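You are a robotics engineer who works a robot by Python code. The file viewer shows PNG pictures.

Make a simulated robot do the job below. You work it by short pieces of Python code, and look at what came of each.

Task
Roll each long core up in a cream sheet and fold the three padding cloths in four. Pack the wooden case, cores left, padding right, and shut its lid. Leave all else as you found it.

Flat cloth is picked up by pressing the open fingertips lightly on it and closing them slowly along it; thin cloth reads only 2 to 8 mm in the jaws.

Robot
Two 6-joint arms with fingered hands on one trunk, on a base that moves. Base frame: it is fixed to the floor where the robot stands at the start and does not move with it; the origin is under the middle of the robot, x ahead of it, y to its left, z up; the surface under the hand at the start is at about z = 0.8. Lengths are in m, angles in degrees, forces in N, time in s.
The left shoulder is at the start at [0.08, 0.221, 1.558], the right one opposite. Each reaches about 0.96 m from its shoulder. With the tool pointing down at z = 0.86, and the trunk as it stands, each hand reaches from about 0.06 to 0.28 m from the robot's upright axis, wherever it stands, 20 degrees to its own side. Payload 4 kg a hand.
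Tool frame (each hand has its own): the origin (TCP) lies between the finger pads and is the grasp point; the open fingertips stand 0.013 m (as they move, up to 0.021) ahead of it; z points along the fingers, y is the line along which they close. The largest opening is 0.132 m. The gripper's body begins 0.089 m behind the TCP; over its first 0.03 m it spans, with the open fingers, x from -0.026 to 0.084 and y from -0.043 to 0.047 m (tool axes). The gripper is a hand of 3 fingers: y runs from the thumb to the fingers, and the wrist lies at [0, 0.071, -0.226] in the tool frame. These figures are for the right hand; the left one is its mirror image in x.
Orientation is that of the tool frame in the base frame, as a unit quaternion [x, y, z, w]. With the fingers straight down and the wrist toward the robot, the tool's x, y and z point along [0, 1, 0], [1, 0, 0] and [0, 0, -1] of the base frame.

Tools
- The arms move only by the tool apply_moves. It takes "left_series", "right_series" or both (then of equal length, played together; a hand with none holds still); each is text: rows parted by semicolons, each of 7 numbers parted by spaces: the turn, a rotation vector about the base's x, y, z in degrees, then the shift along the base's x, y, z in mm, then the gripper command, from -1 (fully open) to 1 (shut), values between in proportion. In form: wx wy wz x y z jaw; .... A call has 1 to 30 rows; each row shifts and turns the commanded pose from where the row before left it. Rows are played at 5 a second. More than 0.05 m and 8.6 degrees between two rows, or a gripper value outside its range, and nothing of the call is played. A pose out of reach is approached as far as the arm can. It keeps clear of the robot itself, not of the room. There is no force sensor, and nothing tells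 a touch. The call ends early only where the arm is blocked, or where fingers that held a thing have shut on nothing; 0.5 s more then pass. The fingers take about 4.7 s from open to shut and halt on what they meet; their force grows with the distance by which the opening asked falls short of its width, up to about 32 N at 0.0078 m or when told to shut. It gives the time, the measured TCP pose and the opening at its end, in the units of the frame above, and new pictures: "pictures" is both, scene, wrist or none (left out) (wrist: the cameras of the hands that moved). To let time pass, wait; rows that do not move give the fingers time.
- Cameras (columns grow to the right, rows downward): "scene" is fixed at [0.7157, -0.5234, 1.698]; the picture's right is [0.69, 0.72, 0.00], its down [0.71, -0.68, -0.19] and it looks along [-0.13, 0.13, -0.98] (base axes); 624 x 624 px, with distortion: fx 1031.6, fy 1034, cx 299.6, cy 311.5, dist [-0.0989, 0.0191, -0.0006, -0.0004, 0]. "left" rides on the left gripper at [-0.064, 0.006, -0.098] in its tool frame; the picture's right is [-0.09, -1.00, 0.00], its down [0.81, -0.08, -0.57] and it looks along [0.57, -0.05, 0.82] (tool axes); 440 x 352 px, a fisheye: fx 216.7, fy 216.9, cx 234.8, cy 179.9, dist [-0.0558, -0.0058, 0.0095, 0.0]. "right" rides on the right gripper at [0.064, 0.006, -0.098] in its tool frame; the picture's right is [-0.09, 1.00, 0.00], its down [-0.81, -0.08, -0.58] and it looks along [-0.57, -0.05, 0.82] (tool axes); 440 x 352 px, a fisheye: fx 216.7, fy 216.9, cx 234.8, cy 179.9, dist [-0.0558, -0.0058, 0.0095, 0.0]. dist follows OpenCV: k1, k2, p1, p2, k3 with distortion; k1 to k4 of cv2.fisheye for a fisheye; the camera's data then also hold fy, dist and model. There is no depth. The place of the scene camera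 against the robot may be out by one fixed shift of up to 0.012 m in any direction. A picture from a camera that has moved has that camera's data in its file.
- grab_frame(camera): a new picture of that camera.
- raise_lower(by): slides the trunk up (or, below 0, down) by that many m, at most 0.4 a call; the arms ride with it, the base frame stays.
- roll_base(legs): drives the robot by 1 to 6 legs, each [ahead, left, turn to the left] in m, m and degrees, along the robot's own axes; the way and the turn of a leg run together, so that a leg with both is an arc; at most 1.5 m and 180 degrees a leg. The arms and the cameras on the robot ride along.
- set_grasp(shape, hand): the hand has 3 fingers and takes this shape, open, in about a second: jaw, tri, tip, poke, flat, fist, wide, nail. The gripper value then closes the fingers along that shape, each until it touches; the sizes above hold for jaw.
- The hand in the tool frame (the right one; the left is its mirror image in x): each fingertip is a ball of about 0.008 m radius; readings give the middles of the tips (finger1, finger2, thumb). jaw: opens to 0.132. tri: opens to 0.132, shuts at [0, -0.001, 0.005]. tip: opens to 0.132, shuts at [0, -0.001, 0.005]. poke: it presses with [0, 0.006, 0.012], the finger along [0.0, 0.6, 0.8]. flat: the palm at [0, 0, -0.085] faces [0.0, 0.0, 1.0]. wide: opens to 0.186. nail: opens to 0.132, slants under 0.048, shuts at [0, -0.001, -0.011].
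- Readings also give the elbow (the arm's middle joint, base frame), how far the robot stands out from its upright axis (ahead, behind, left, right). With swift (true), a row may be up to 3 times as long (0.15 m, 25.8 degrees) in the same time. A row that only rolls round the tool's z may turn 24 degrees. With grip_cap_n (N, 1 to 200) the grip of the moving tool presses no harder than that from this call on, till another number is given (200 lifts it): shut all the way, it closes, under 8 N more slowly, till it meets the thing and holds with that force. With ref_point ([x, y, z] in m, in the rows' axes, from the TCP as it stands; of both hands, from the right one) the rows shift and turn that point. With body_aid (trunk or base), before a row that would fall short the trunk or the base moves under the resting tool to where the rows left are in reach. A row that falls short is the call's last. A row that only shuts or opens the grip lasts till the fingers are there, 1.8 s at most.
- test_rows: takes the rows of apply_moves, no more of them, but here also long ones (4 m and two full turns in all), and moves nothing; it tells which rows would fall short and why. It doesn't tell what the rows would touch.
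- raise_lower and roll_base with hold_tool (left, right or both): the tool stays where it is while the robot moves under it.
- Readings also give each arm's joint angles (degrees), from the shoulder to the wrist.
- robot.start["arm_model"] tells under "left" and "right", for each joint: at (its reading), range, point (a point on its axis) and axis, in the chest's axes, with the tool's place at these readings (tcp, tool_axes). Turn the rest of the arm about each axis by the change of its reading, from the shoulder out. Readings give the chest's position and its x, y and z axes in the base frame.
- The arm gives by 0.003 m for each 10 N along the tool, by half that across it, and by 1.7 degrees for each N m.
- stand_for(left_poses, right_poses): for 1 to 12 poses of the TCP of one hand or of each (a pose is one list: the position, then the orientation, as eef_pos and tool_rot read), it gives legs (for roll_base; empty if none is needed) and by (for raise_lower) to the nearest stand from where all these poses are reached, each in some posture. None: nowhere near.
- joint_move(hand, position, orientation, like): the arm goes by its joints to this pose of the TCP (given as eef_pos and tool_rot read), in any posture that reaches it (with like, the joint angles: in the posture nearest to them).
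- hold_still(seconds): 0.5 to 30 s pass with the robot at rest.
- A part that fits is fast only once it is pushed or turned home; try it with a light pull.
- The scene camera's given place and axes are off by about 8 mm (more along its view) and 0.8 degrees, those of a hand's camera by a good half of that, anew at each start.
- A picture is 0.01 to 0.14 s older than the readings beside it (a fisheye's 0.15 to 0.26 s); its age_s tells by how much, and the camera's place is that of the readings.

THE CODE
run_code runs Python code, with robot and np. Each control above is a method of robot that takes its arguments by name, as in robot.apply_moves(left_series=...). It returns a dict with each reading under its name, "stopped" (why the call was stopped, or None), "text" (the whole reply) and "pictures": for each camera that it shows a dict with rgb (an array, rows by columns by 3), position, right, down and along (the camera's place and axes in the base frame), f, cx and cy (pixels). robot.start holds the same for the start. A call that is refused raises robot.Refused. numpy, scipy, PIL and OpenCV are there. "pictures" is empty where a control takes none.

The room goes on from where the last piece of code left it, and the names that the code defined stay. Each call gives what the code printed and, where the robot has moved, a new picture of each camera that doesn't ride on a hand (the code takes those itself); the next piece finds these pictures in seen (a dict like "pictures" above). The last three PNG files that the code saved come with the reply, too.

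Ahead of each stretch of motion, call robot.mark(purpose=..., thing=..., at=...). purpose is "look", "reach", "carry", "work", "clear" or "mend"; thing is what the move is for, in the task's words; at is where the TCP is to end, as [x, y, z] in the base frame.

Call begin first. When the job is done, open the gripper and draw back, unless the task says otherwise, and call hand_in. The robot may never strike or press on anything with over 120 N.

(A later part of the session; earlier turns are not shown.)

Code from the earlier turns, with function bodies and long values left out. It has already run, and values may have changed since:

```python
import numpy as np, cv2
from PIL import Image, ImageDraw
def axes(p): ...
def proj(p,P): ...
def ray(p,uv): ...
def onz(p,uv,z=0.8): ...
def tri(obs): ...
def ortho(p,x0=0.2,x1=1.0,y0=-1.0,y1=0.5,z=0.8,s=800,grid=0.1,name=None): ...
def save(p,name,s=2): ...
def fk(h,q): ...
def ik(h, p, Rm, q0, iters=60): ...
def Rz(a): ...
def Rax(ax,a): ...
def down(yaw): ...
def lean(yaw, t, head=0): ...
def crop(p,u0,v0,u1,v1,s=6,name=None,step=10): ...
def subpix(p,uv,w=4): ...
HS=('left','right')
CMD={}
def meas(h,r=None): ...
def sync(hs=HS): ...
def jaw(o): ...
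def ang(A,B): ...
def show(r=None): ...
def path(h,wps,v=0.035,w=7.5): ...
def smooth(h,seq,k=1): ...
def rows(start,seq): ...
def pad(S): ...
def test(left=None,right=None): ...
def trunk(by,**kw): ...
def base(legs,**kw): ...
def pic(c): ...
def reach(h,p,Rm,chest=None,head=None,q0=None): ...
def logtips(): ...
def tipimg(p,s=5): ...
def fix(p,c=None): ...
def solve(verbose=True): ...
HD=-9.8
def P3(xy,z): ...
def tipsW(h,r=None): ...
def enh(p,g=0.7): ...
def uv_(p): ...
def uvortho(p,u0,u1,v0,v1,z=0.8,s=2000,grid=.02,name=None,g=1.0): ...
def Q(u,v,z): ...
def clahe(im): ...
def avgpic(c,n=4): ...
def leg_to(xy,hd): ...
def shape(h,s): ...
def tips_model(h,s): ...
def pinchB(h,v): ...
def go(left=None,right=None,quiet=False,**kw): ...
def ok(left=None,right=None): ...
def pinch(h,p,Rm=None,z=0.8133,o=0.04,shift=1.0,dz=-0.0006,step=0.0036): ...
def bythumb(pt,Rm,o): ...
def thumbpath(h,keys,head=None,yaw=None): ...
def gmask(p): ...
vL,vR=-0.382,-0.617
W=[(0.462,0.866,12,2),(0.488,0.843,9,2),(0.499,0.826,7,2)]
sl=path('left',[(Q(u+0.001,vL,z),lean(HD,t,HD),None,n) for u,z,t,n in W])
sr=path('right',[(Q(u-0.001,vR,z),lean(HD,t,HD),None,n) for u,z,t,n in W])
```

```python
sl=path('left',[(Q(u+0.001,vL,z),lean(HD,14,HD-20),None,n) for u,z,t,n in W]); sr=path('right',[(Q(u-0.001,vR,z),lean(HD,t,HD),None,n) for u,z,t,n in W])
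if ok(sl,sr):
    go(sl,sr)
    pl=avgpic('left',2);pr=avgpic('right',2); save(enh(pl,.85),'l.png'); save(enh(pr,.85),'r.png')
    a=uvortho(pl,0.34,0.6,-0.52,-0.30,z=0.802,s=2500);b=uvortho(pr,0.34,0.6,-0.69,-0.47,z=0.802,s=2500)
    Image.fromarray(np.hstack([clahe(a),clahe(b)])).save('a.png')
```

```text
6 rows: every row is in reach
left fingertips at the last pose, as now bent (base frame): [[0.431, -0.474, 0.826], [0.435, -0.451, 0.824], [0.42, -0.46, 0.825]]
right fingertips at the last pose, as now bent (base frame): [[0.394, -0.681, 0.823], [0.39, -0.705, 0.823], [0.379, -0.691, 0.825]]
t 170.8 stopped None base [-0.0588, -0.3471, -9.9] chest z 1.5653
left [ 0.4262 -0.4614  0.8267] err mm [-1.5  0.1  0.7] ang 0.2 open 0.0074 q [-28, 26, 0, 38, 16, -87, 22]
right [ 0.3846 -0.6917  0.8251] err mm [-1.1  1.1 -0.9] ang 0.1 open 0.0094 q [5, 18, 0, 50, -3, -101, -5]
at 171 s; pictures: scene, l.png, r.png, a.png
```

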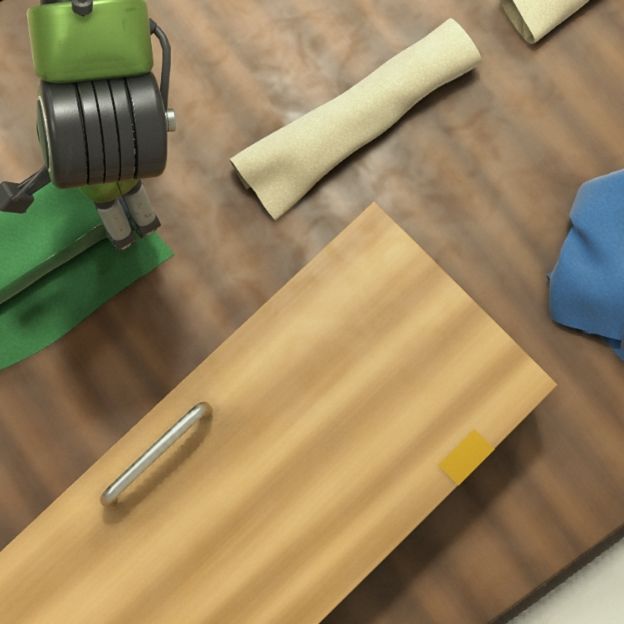

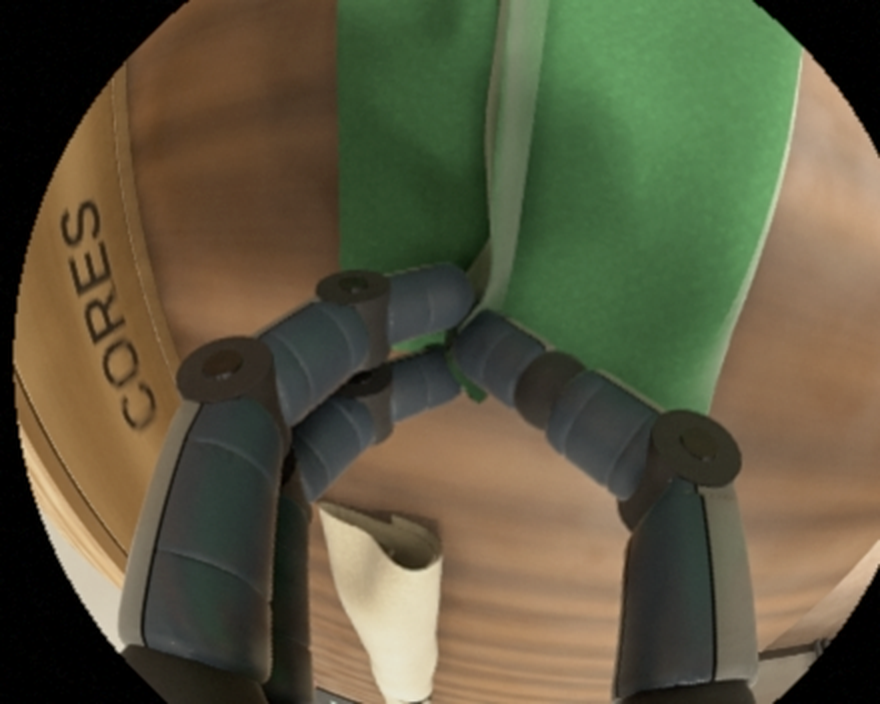

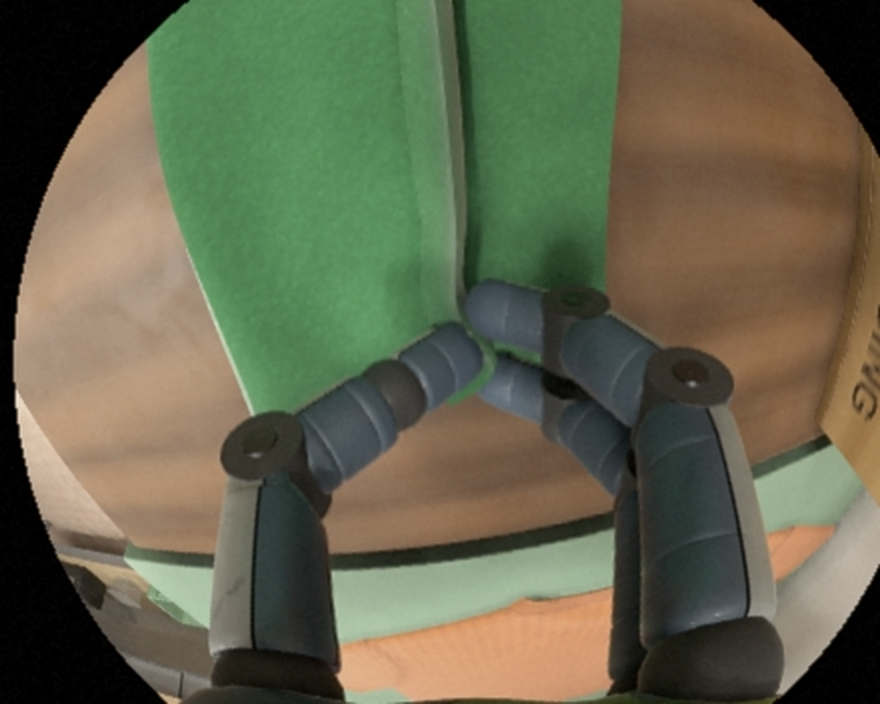

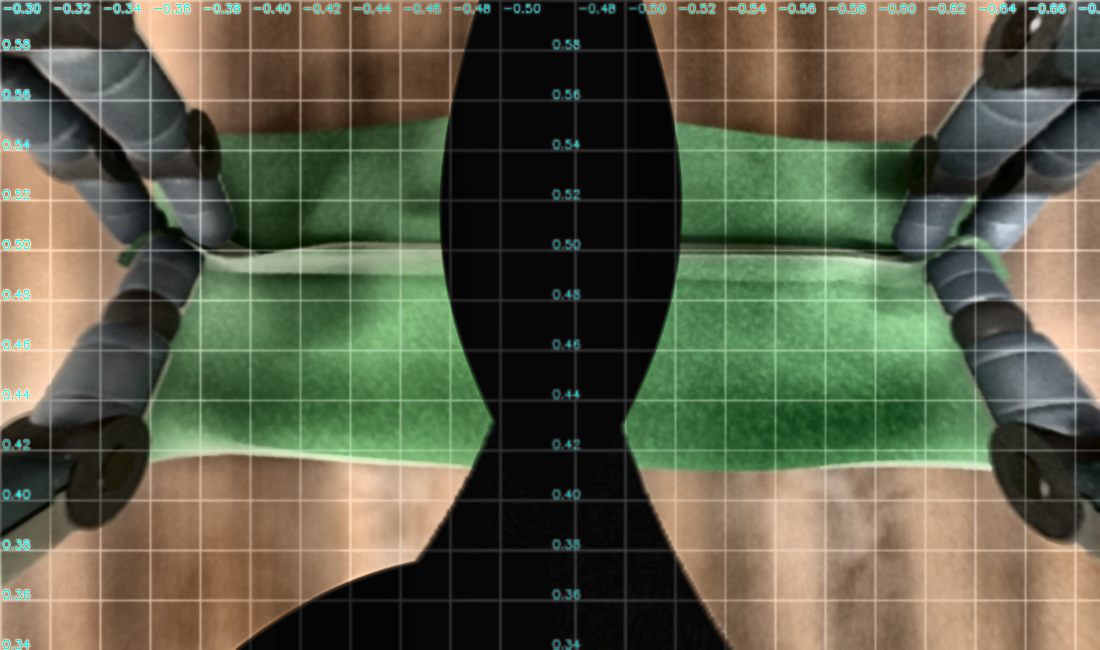

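```python
robot.mark(purpose='clear',thing='green padding cloth',at=Q(0.505,vL+0.01,0.875).tolist())
def release(h,u,v,out,z0=0.824,tl=None):
    CMD[h][2]=min(CMD[h][2],0.004)
    return path(h,[(Q(u,v,z0),None,0.0,2),(Q(u+0.008,v,z0),None,0.018,3),(Q(u+0.016,v+0.005*out,z0+0.016),None,None,2),(Q(u+0.016,v+0.01*out,0.875),tl,None,3)])
sl=release('left',0.491,vL,1); sr=release('right',0.490,vR,-1,tl=lean(HD,13,HD))
if ok(sl,sr):
    go(sl,sr)
    pl=avgpic('left',3);pr=avgpic('right',3); save(enh(pl,.85),'l.png'); save(enh(pr,.85),'r.png')
    a=uvortho(pl,0.34,0.6,-0.52,-0.30,z=0.804,s=2500);b=uvortho(pr,0.34,0.6,-0.69,-0.47,z=0.804,s=2500)
    Image.fromarray(np.hstack([clahe(a),clahe(b)])).save('a.png')
```

```text
10 rows: every row is in reach
left fingertips at the last pose, as now bent (base frame): [[0.44, -0.466, 0.875], [0.444, -0.442, 0.873], [0.429, -0.452, 0.874]]
right fingertips at the last pose, as now bent (base frame): [[0.4, -0.692, 0.873], [0.396, -0.716, 0.873], [0.385, -0.702, 0.873]]
t 173.6 stopped None base [-0.0588, -0.3471, -9.9] chest z 1.5652
left [ 0.4353 -0.4532  0.8751] err mm [-1.  -0.3  0.1] ang 0.2 open 0.0186 q [-27, 21, 0, 56, 16, -99, 24]
right [ 0.3908 -0.7032  0.8744] err mm [-1.1  0.8 -0.6] ang 0.2 open 0.0178 q [7, 11, 0, 69, -3, -107, -7]
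at 174 s; pictures: scene, l.png, r.png, a.png
```

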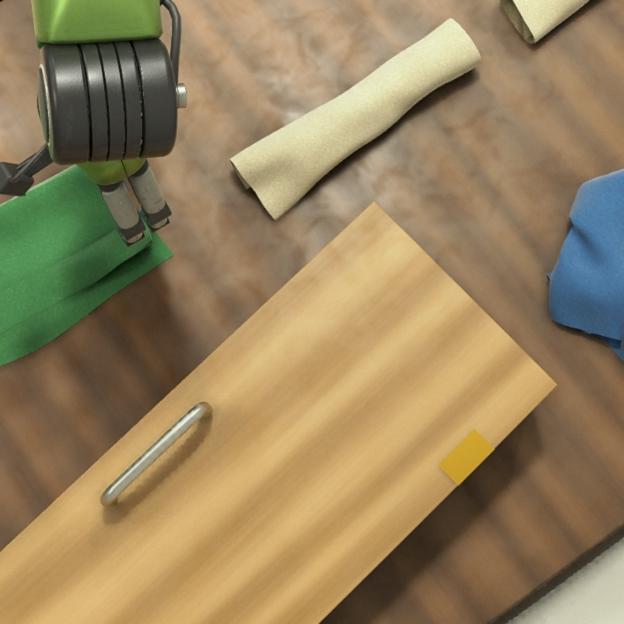

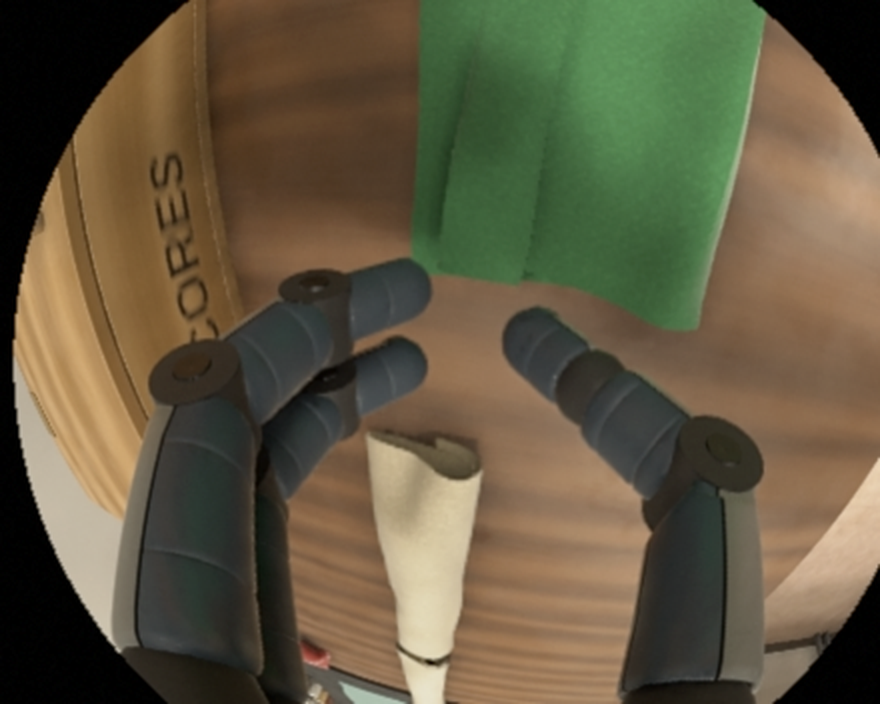

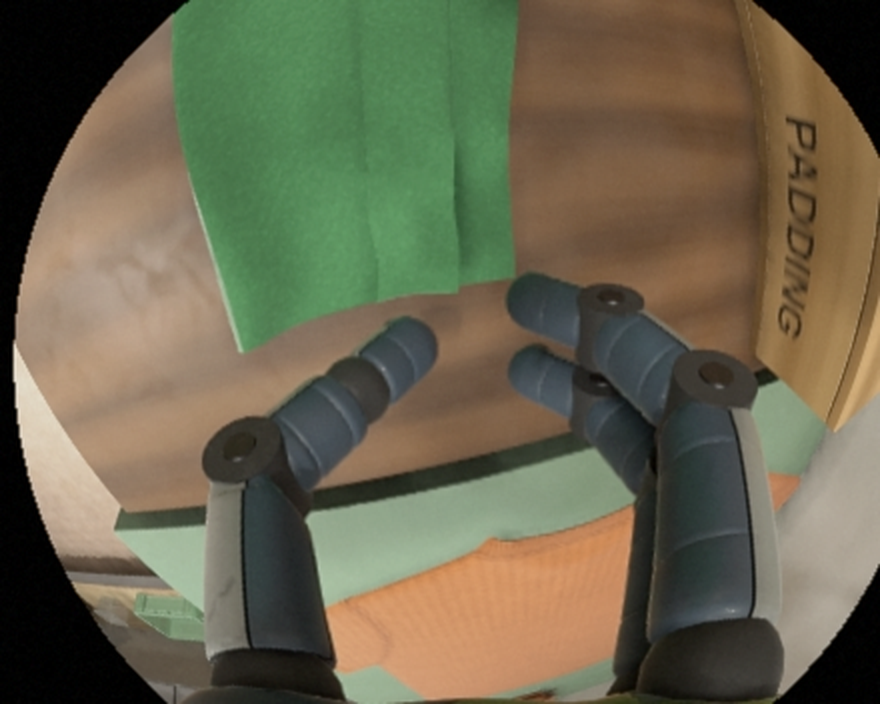

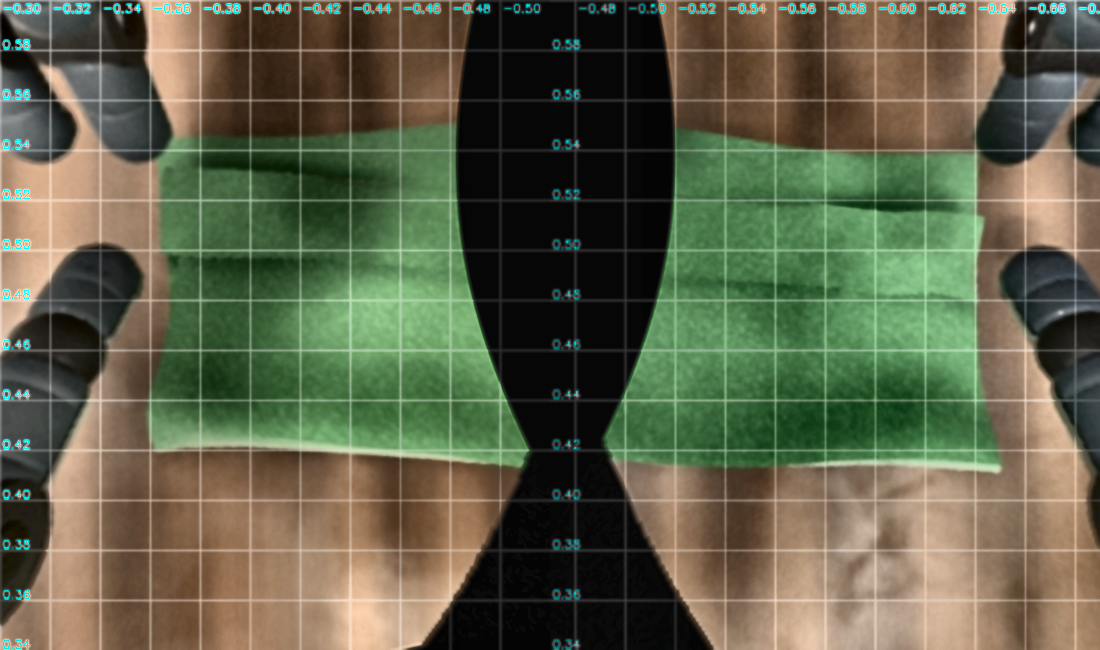

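```python
vL,vR=-0.385,-0.617
robot.mark(purpose='mend',thing='open the hem of the green cloth',at=Q(0.428,vL,0.816).tolist())
sl=smooth('left',path('left',[(Q(0.435,vL,0.856),lean(HD,7,HD-10),0.05,6),(Q(0.428,vL,0.836),lean(HD,2.5,HD),None,2)]))
sr=smooth('right',path('right',[(Q(0.43,vR,0.856),lean(HD,8,HD),0.05,6),(Q(0.423,vR,0.836),lean(HD,2.5,HD),None,2)]))
if ok(sl,sr):
    go(sl,sr)
    for h in HS: print(uv_(tipsW(h)))
    pl2=avgpic('left',3);pr2=avgpic('right',3); save(enh(pl2,.85),'l.png'); save(enh(pr2,.85),'r.png')
    a=uvortho(pl2,0.36,0.56,-0.50,-0.30,z=0.815,s=2800);b=uvortho(pr2,0.36,0.56,-0.70,-0.50,z=0.815,s=2800)
    Image.fromarray(np.hstack([clahe(a),clahe(b)])).save('a.png')
```

```text
8 rows: every row is in reach
left fingertips at the last pose, as now bent (base frame): [[0.37, -0.467, 0.832], [0.374, -0.443, 0.832], [0.337, -0.449, 0.832]]
right fingertips at the last pose, as now bent (base frame): [[0.329, -0.67, 0.831], [0.325, -0.694, 0.831], [0.292, -0.676, 0.831]]
t 175.9 stopped None base [-0.0588, -0.3471, -9.9] chest z 1.5652
left [ 0.3549 -0.452   0.8365] err mm [-1.3  0.2  0.5] ang 0.3 open 0.0498 q [-32, 22, 0, 45, 19, -100, 30]
right [ 0.3104 -0.6788  0.8355] err mm [-1.4  1.2 -0.5] ang 0.2 open 0.049 q [6, 7, 0, 66, -4, -111, -6]
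[[ 0.4595 -0.3972]
 [ 0.46   -0.3725]
 [ 0.3919 -0.3853]]
[[ 0.4556 -0.6043]
 [ 0.4545 -0.6277]
 [ 0.3873 -0.6163]]
at 176 s; pictures: scene, l.png, r.png, a.png
```

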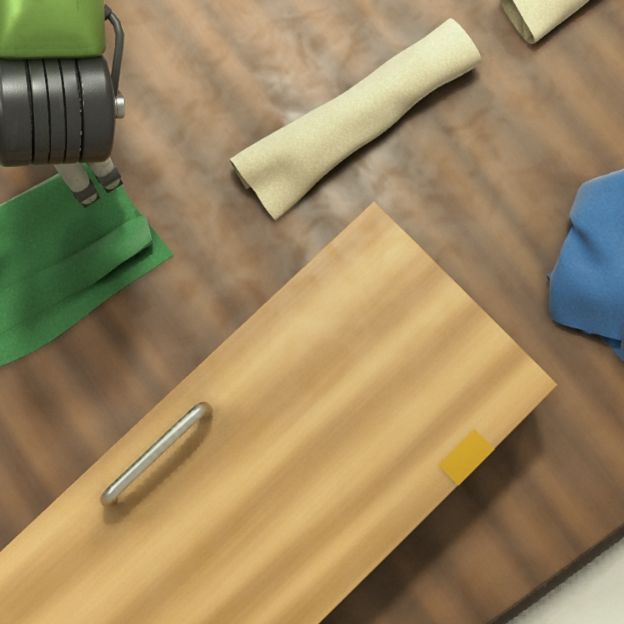

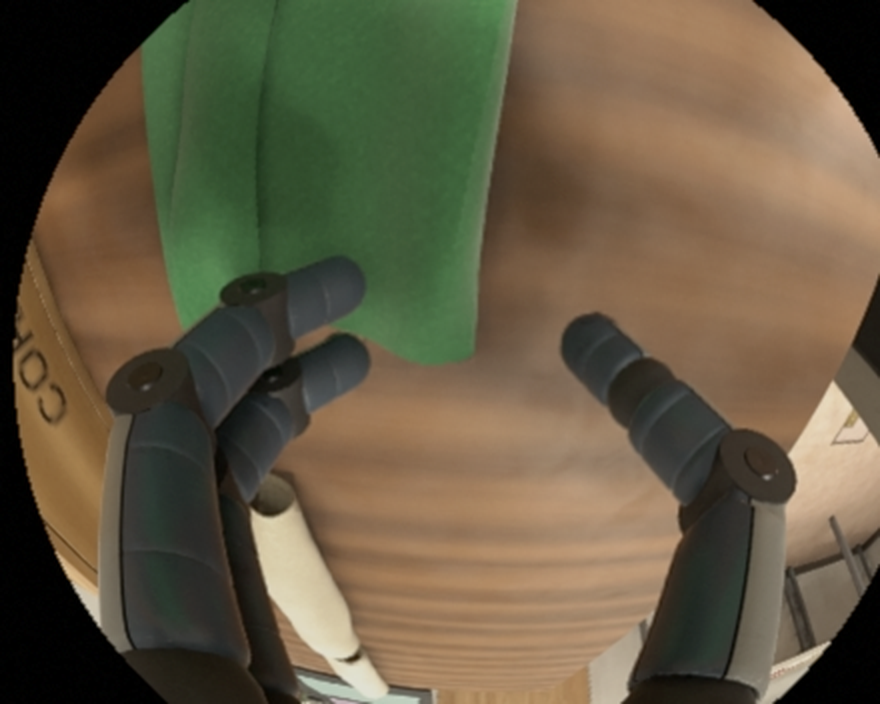

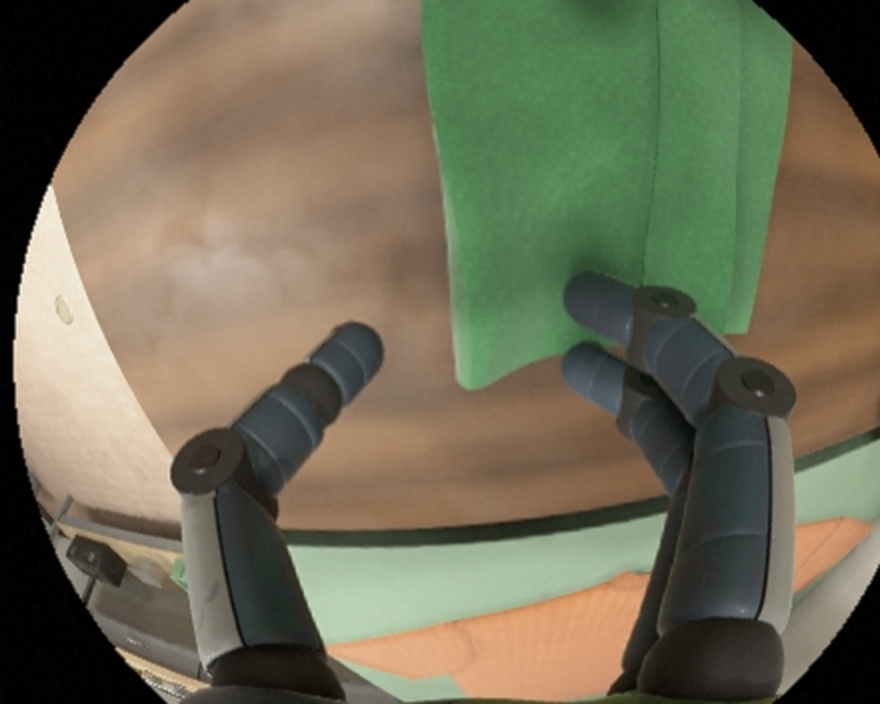

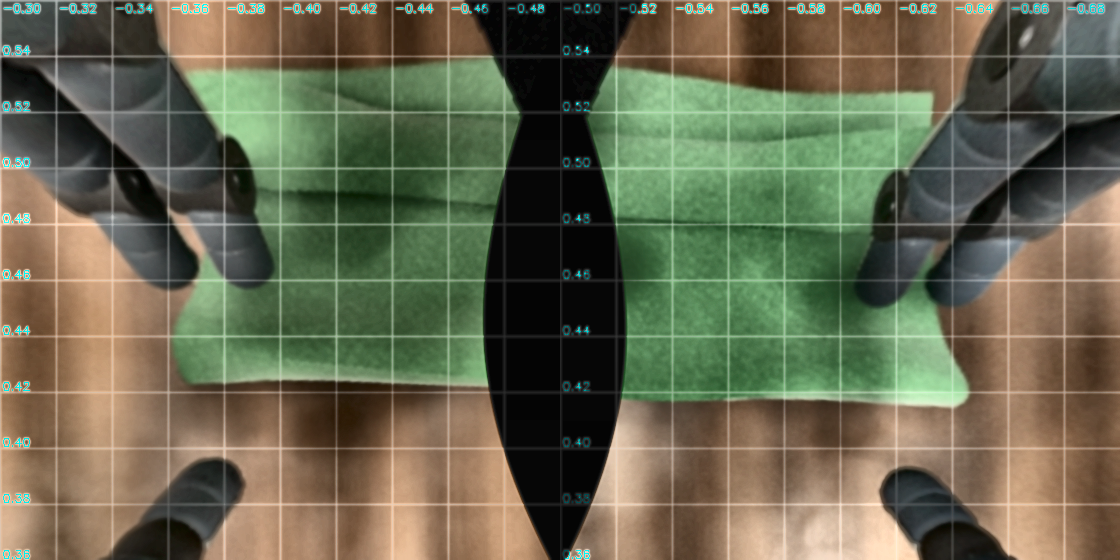

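```python
vL=-0.388
def pinch(h,p,Rm=None,z=0.8133,o=0.04,shift=1.0,dz=-0.0006,step=0.0040,n0=2):
    Rm=CMD[h][1] if Rm is None else Rm
    y=Rm[:,1]*[1,1,0]; y/=np.linalg.norm(y); n=int(np.floor(o/step))
    return path(h,[(P3(p,z+0.004),Rm,o,n0),(P3(p,z),None,None,2),(None,None,None,1),(P3(p+shift*(o/2-0.001)*y,z+dz),None,0.0,n),(None,None,None,2)])
sl=pinch('left',Q(0.431,vL,0),lean(HD,2,HD),o=0.05,z=0.8155,dz=0,shift=0.8); sr=pinch('right',Q(0.425,vR,0),lean(HD,2,HD),o=0.05,z=0.816,dz=0,shift=0.8)
if ok(sl,sr):
    go(sl,sr); logtips()
    sl=path('left',[(Q(0.45,vL,0.83),lean(HD,4,HD),None,2),(Q(0.452,vL,0.865),lean(HD,8,HD),None,2)]); sr=path('right',[(Q(0.446,vR,0.83),lean(HD,4,HD),None,2),(Q(0.45,vR,0.865),lean(HD,12,HD),None,2)])
    if ok(sl,sr): go(sl,sr); logtips()
    pl=pic('left');pr=pic('right'); save(enh(pl,.85),'l.png'); save(enh(pr,.85),'r.png')
```

```text
19 rows: every row is in reach
left fingertips at the last pose, as now bent (base frame): [[0.407, -0.476, 0.812], [0.411, -0.453, 0.812], [0.343, -0.453, 0.811]]
right fingertips at the last pose, as now bent (base frame): [[0.366, -0.677, 0.811], [0.362, -0.7, 0.812], [0.298, -0.677, 0.809]]
t 180.1 stopped None base [-0.0588, -0.3471, -9.9] chest z 1.5653
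left [ 0.3759 -0.4585  0.8164] err mm [-1.7  0.5  0.9] ang 0.3 open 0.0097 q [-31, 38, 0, 13, 18, -85, 24]
right [ 0.3317 -0.6832  0.8164] err mm [-1.   0.4  0.4] ang 0.4 open 0.0114 q [6, 13, 0, 55, -4, -106, -5]
left 0.0097 [[-0.0122, 0.0093, 0.0031], [0.012, 0.01, 0.0037], [0.0003, -0.0063, -0.0004]]
right 0.0114 [[0.0119, 0.008, 0.0028], [-0.0114, 0.0107, 0.0036], [0.0008, -0.0071, -0.0002]]
4 rows: every row is in reach
left fingertips at the last pose, as now bent (base frame): [[0.385, -0.473, 0.864], [0.391, -0.449, 0.863], [0.372, -0.458, 0.865]]
right fingertips at the last pose, as now bent (base frame): [[0.348, -0.673, 0.863], [0.346, -0.697, 0.864], [0.331, -0.682, 0.863]]
t 181.4 stopped None base [-0.0588, -0.3471, -9.9] chest z 1.5652
left [ 0.3784 -0.4598  0.8652] err mm [-1.  -0.5  0.2] ang 0.5 open 0.0097 q [-32, 20, 0, 55, 17, -102, 32]
right [ 0.3378 -0.6836  0.8645] err mm [-0.6  1.  -0.5] ang 0.3 open 0.01 q [6, 3, 0, 77, -3, -109, -6]
left 0.0097 [[-0.0122, 0.0093, 0.0031], [0.012, 0.01, 0.0037], [0.0004, -0.0049, 0.0002]]
right 0.01 [[0.0114, 0.0072, 0.0027], [-0.0116, 0.0077, 0.0026], [0.0004, -0.0059, -0.0002]]
at 183 s; pictures: scene, l.png, r.png
```

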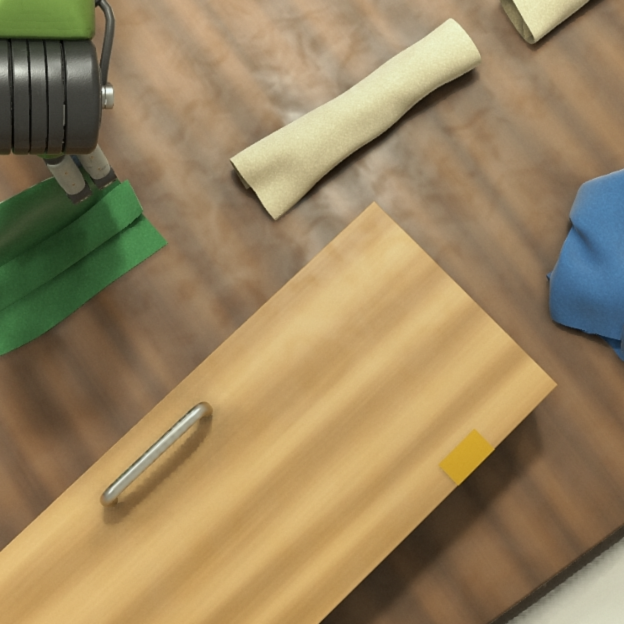

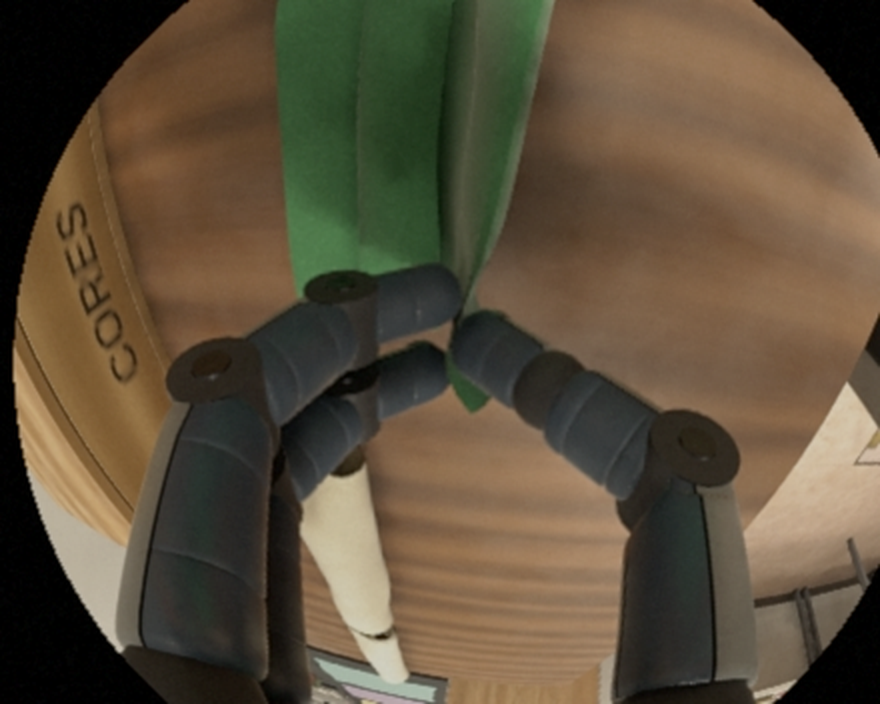

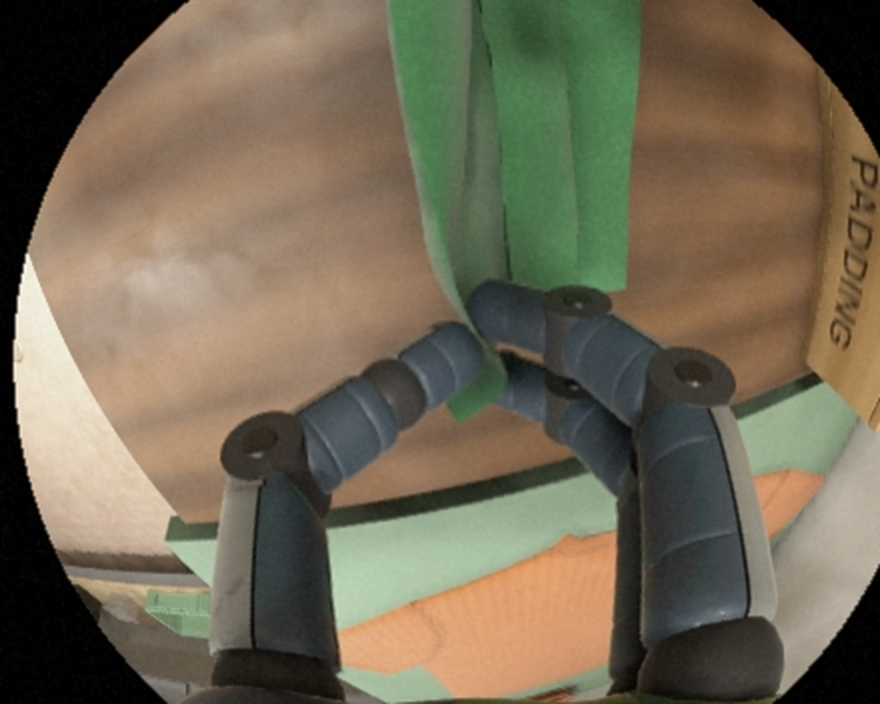

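```python
sl=path('left',[(Q(0.47,vL+0.002,0.90),lean(HD,14,HD),None,2),(Q(0.485,vL+0.002,0.942),lean(HD,18,HD),None,3)]); sr=path('right',[(Q(0.47,vR-0.002,0.90),lean(HD,19,HD),None,2),(Q(0.485,vR-0.002,0.942),lean(HD,26,HD),None,3)])
if ok(sl,sr):
    go(sl,sr)
    pl=pic('left');pr=pic('right'); save(enh(pl,.85),'l.png'); save(enh(pr,.85),'r.png')
    ps=pic('scene'); crop(enh(ps,.8),0,120,240,400,4,'a.png',20)
```

```text
5 rows: every row is in reach
left fingertips at the last pose, as now bent (base frame): [[0.418, -0.476, 0.942], [0.424, -0.453, 0.942], [0.406, -0.462, 0.941]]
right fingertips at the last pose, as now bent (base frame): [[0.381, -0.681, 0.942], [0.378, -0.705, 0.942], [0.366, -0.69, 0.939]]
t 184.6 stopped None base [-0.0588, -0.3471, -9.9] chest z 1.5652
left [ 0.4107 -0.4633  0.942 ] err mm [-1.5 -0.4  0. ] ang 0.5 open 0.0096 q [-32, 15, 0, 76, 12, -110, 35]
right [ 0.372  -0.6918  0.9409] err mm [-0.6  0.7 -1.1] ang 0.2 open 0.01 q [7, -2, 0, 96, -2, -108, -7]
at 187 s; pictures: scene, l.png, r.png, a.png
```

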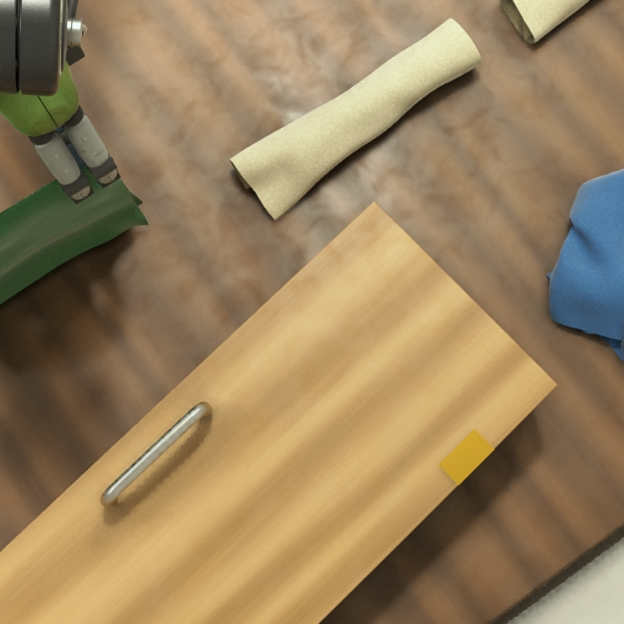

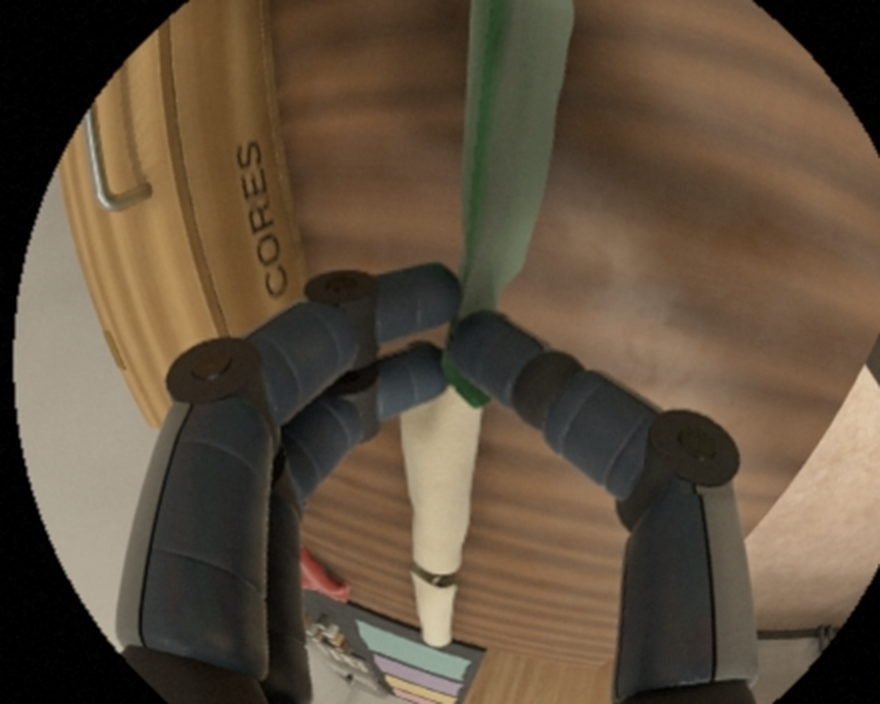

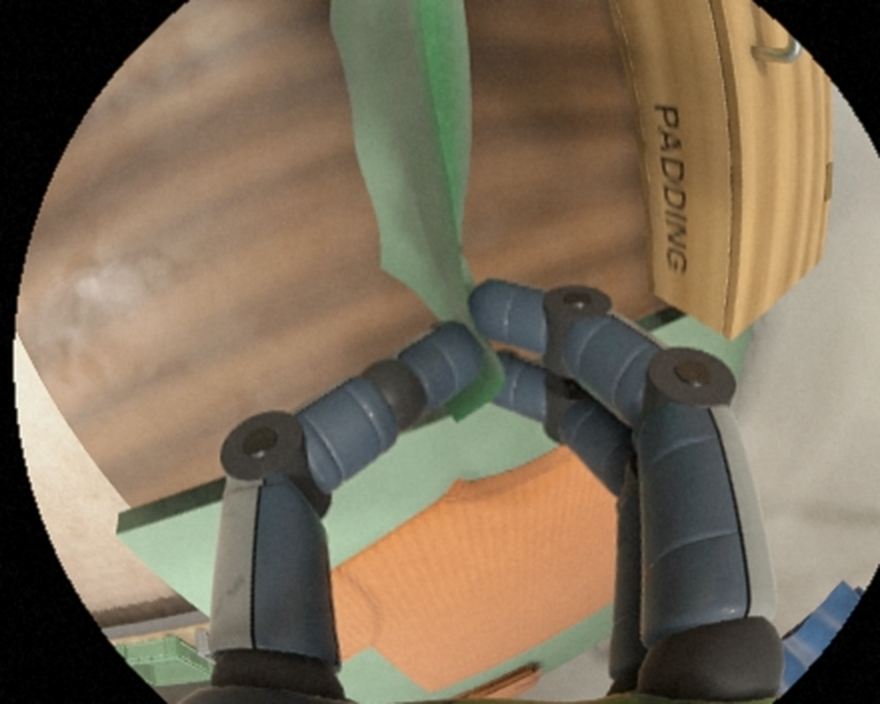

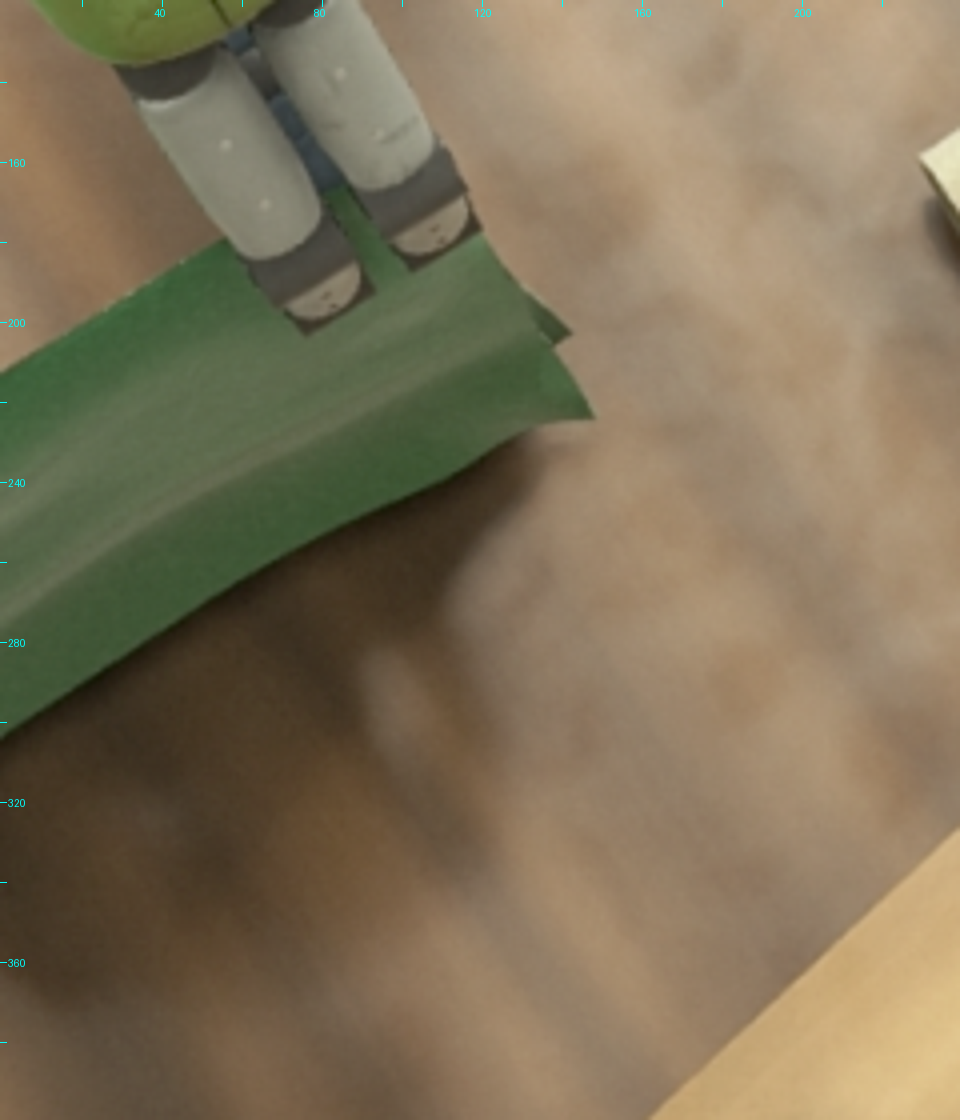

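```python
dv=0.085
robot.mark(purpose='work',thing='lay the half-folded green cloth flat',at=Q(0.335,vL+dv,0.826).tolist())
W=[(0.465,0.5,0.95,20,28,2),(0.445,1,0.945,20,27,2),(0.415,1,0.925,18,24,2),(0.365,1,0.87,10,13,4),(0.335,1,0.828,4,4,3)]
sl=smooth('left',path('left',[(Q(u,vL+0.002+dv*f,z),lean(HD,a,HD),None,n) for u,f,z,a,b,n in W])); sr=smooth('right',path('right',[(Q(u,vR-0.002+dv*f,z),lean(HD,b,HD),None,n) for u,f,z,a,b,n in W]))
if ok(sl,sr):
    go(sl,sr)
    pl=avgpic('left',2);pr=avgpic('right',2); save(enh(pl,.85),'l.png'); save(enh(pr,.85),'r.png')
    a=uvortho(pl,0.28,0.52,-0.44,-0.24,z=0.804,s=2800);b=uvortho(pr,0.28,0.52,-0.60,-0.40,z=0.804,s=2800)
    Image.fromarray(np.hstack([clahe(a),clahe(b)])).save('a.png')
```

```text
13 rows: every row is in reach
left fingertips at the last pose, as now bent (base frame): [[0.285, -0.367, 0.826], [0.29, -0.344, 0.825], [0.273, -0.353, 0.828]]
right fingertips at the last pose, as now bent (base frame): [[0.248, -0.572, 0.825], [0.244, -0.596, 0.825], [0.232, -0.581, 0.827]]
t 190.9 stopped None base [-0.0588, -0.3471, -9.9] chest z 1.5652
left [ 0.2773 -0.3538  0.8282] err mm [-1.6 -0.2  0.2] ang 0.3 open 0.0086 q [-29, -1, 0, 75, 17, -106, 29]
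right [ 0.2382 -0.5818  0.8278] err mm [-1.   1.4 -0.2] ang 0.5 open 0.01 q [-8, -7, 0, 82, 5, -110, 8]
at 191 s; pictures: scene, l.png, r.png, a.png
```

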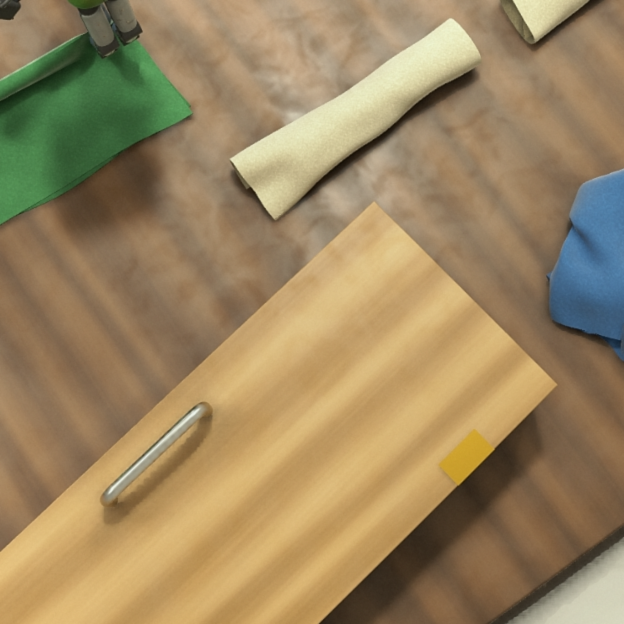

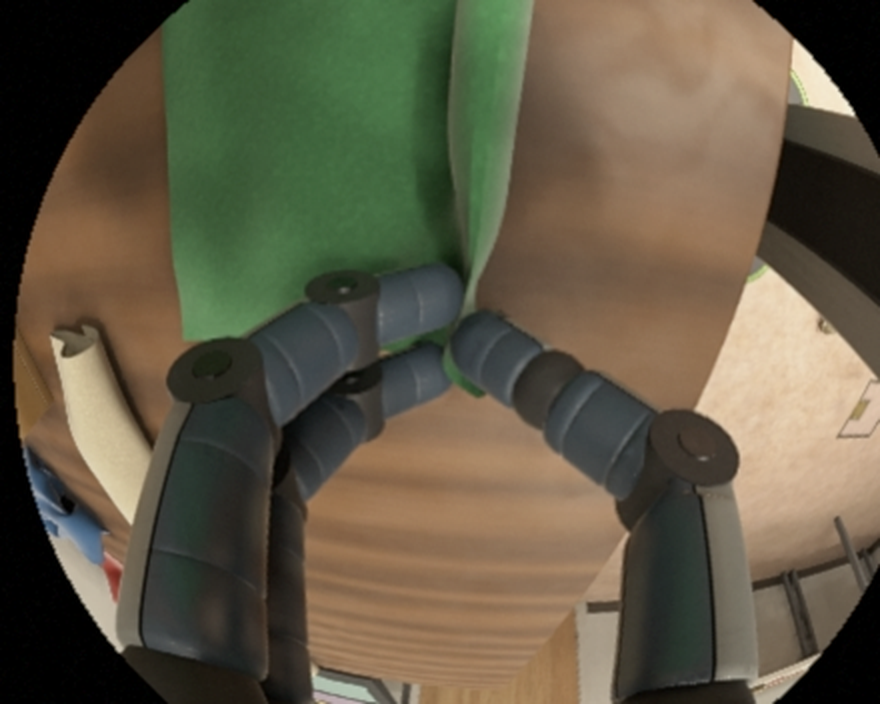

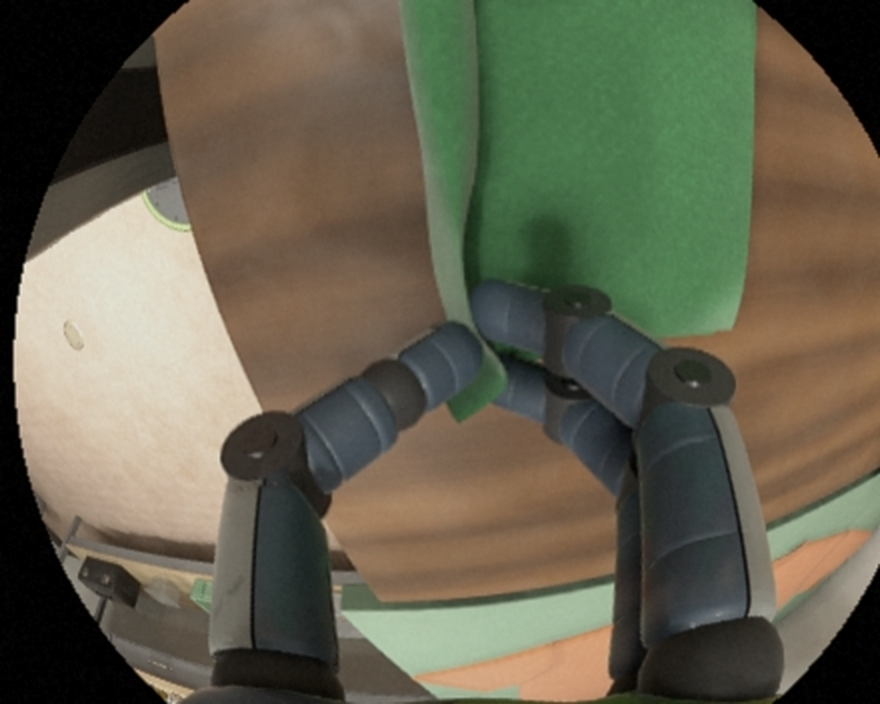

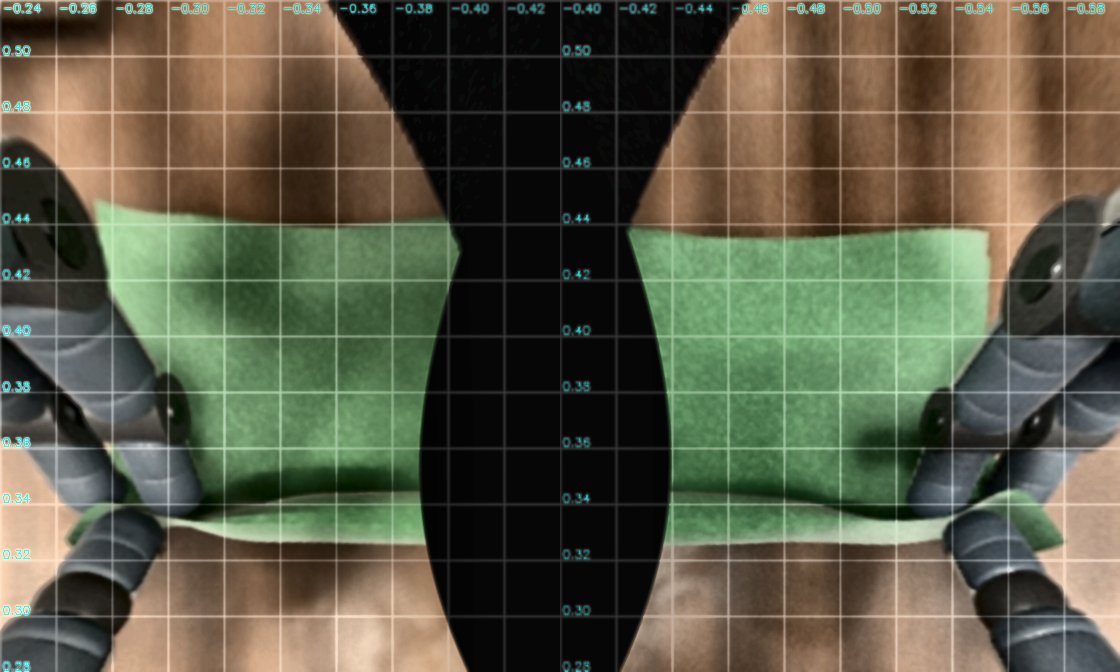

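```python
robot.mark(purpose='clear',thing='green padding cloth',at=Q(0.31,-0.301,0.86).tolist())
CMD['left'][2]=0.004; CMD['right'][2]=0.004
a,b=vL+0.002+dv,vR-0.002+dv
sl=path('left',[(Q(0.330,a,0.824),None,0.0,1),(Q(0.318,a,0.825),None,0.024,4),(Q(0.312,a,0.86),lean(HD,8,HD),None,3)])
sr=path('right',[(Q(0.330,b,0.824),None,0.0,1),(Q(0.318,b,0.825),None,0.024,4),(Q(0.312,b,0.86),lean(HD,9,HD),None,3)])
if ok(sl,sr): go(sl,sr,quiet=True)
sl=smooth('left',path('left',[(Q(0.36,-0.39,0.868),lean(HD-70,6,HD-40),0.055,10),(Q(0.372,-0.414,0.853),lean(HD-90,2,HD-60),0.06,3)]))
sr=smooth('right',path('right',[(Q(0.36,-0.66,0.90),lean(HD,20,HD),0.04,8)]))
if ok(sl,sr):
    robot.mark(purpose='reach',thing='middle of the half-folded green cloth',at=Q(0.372,-0.414,0.853).tolist())
    go(sl,sr)
    pl=avgpic('left',3); ps=avgpic('scene',2); save(enh(pl,.85),'l.png')
    a=uvortho(pl,0.26,0.50,-0.60,-0.24,z=0.804,s=2400);b=uvortho(ps,0.26,0.50,-0.60,-0.24,z=0.804,s=2400)
    Image.fromarray(np.vstack([clahe(a),clahe(b)])).save('a.png')
```

```text
8 rows: every row is in reach
left fingertips at the last pose, as now bent (base frame): [[0.262, -0.363, 0.859], [0.266, -0.34, 0.858], [0.25, -0.349, 0.859]]
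right fingertips at the last pose, as now bent (base frame): [[0.225, -0.568, 0.857], [0.222, -0.592, 0.858], [0.21, -0.578, 0.858]]
13 rows: every row is in reach
left fingertips at the last pose, as now bent (base frame): [[0.28, -0.49, 0.849], [0.303, -0.494, 0.849], [0.298, -0.451, 0.849]]
right fingertips at the last pose, as now bent (base frame): [[0.263, -0.702, 0.901], [0.259, -0.726, 0.901], [0.223, -0.707, 0.888]]
t 197.4 stopped None base [-0.0588, -0.3471, -9.9] chest z 1.5652
left [ 0.2946 -0.4715  0.8528] err mm [-1.5 -0.2 -0.2] ang 0.7 open 0.0592 q [-51, 15, 0, 59, -25, -104, -38]
right [ 0.2412 -0.7115  0.8992] err mm [-1.2  0.1 -0.8] ang 0.1 open 0.0394 q [18, -15, 0, 102, -6, -106, -18]
at 197 s; pictures: scene, l.png, a.png
```

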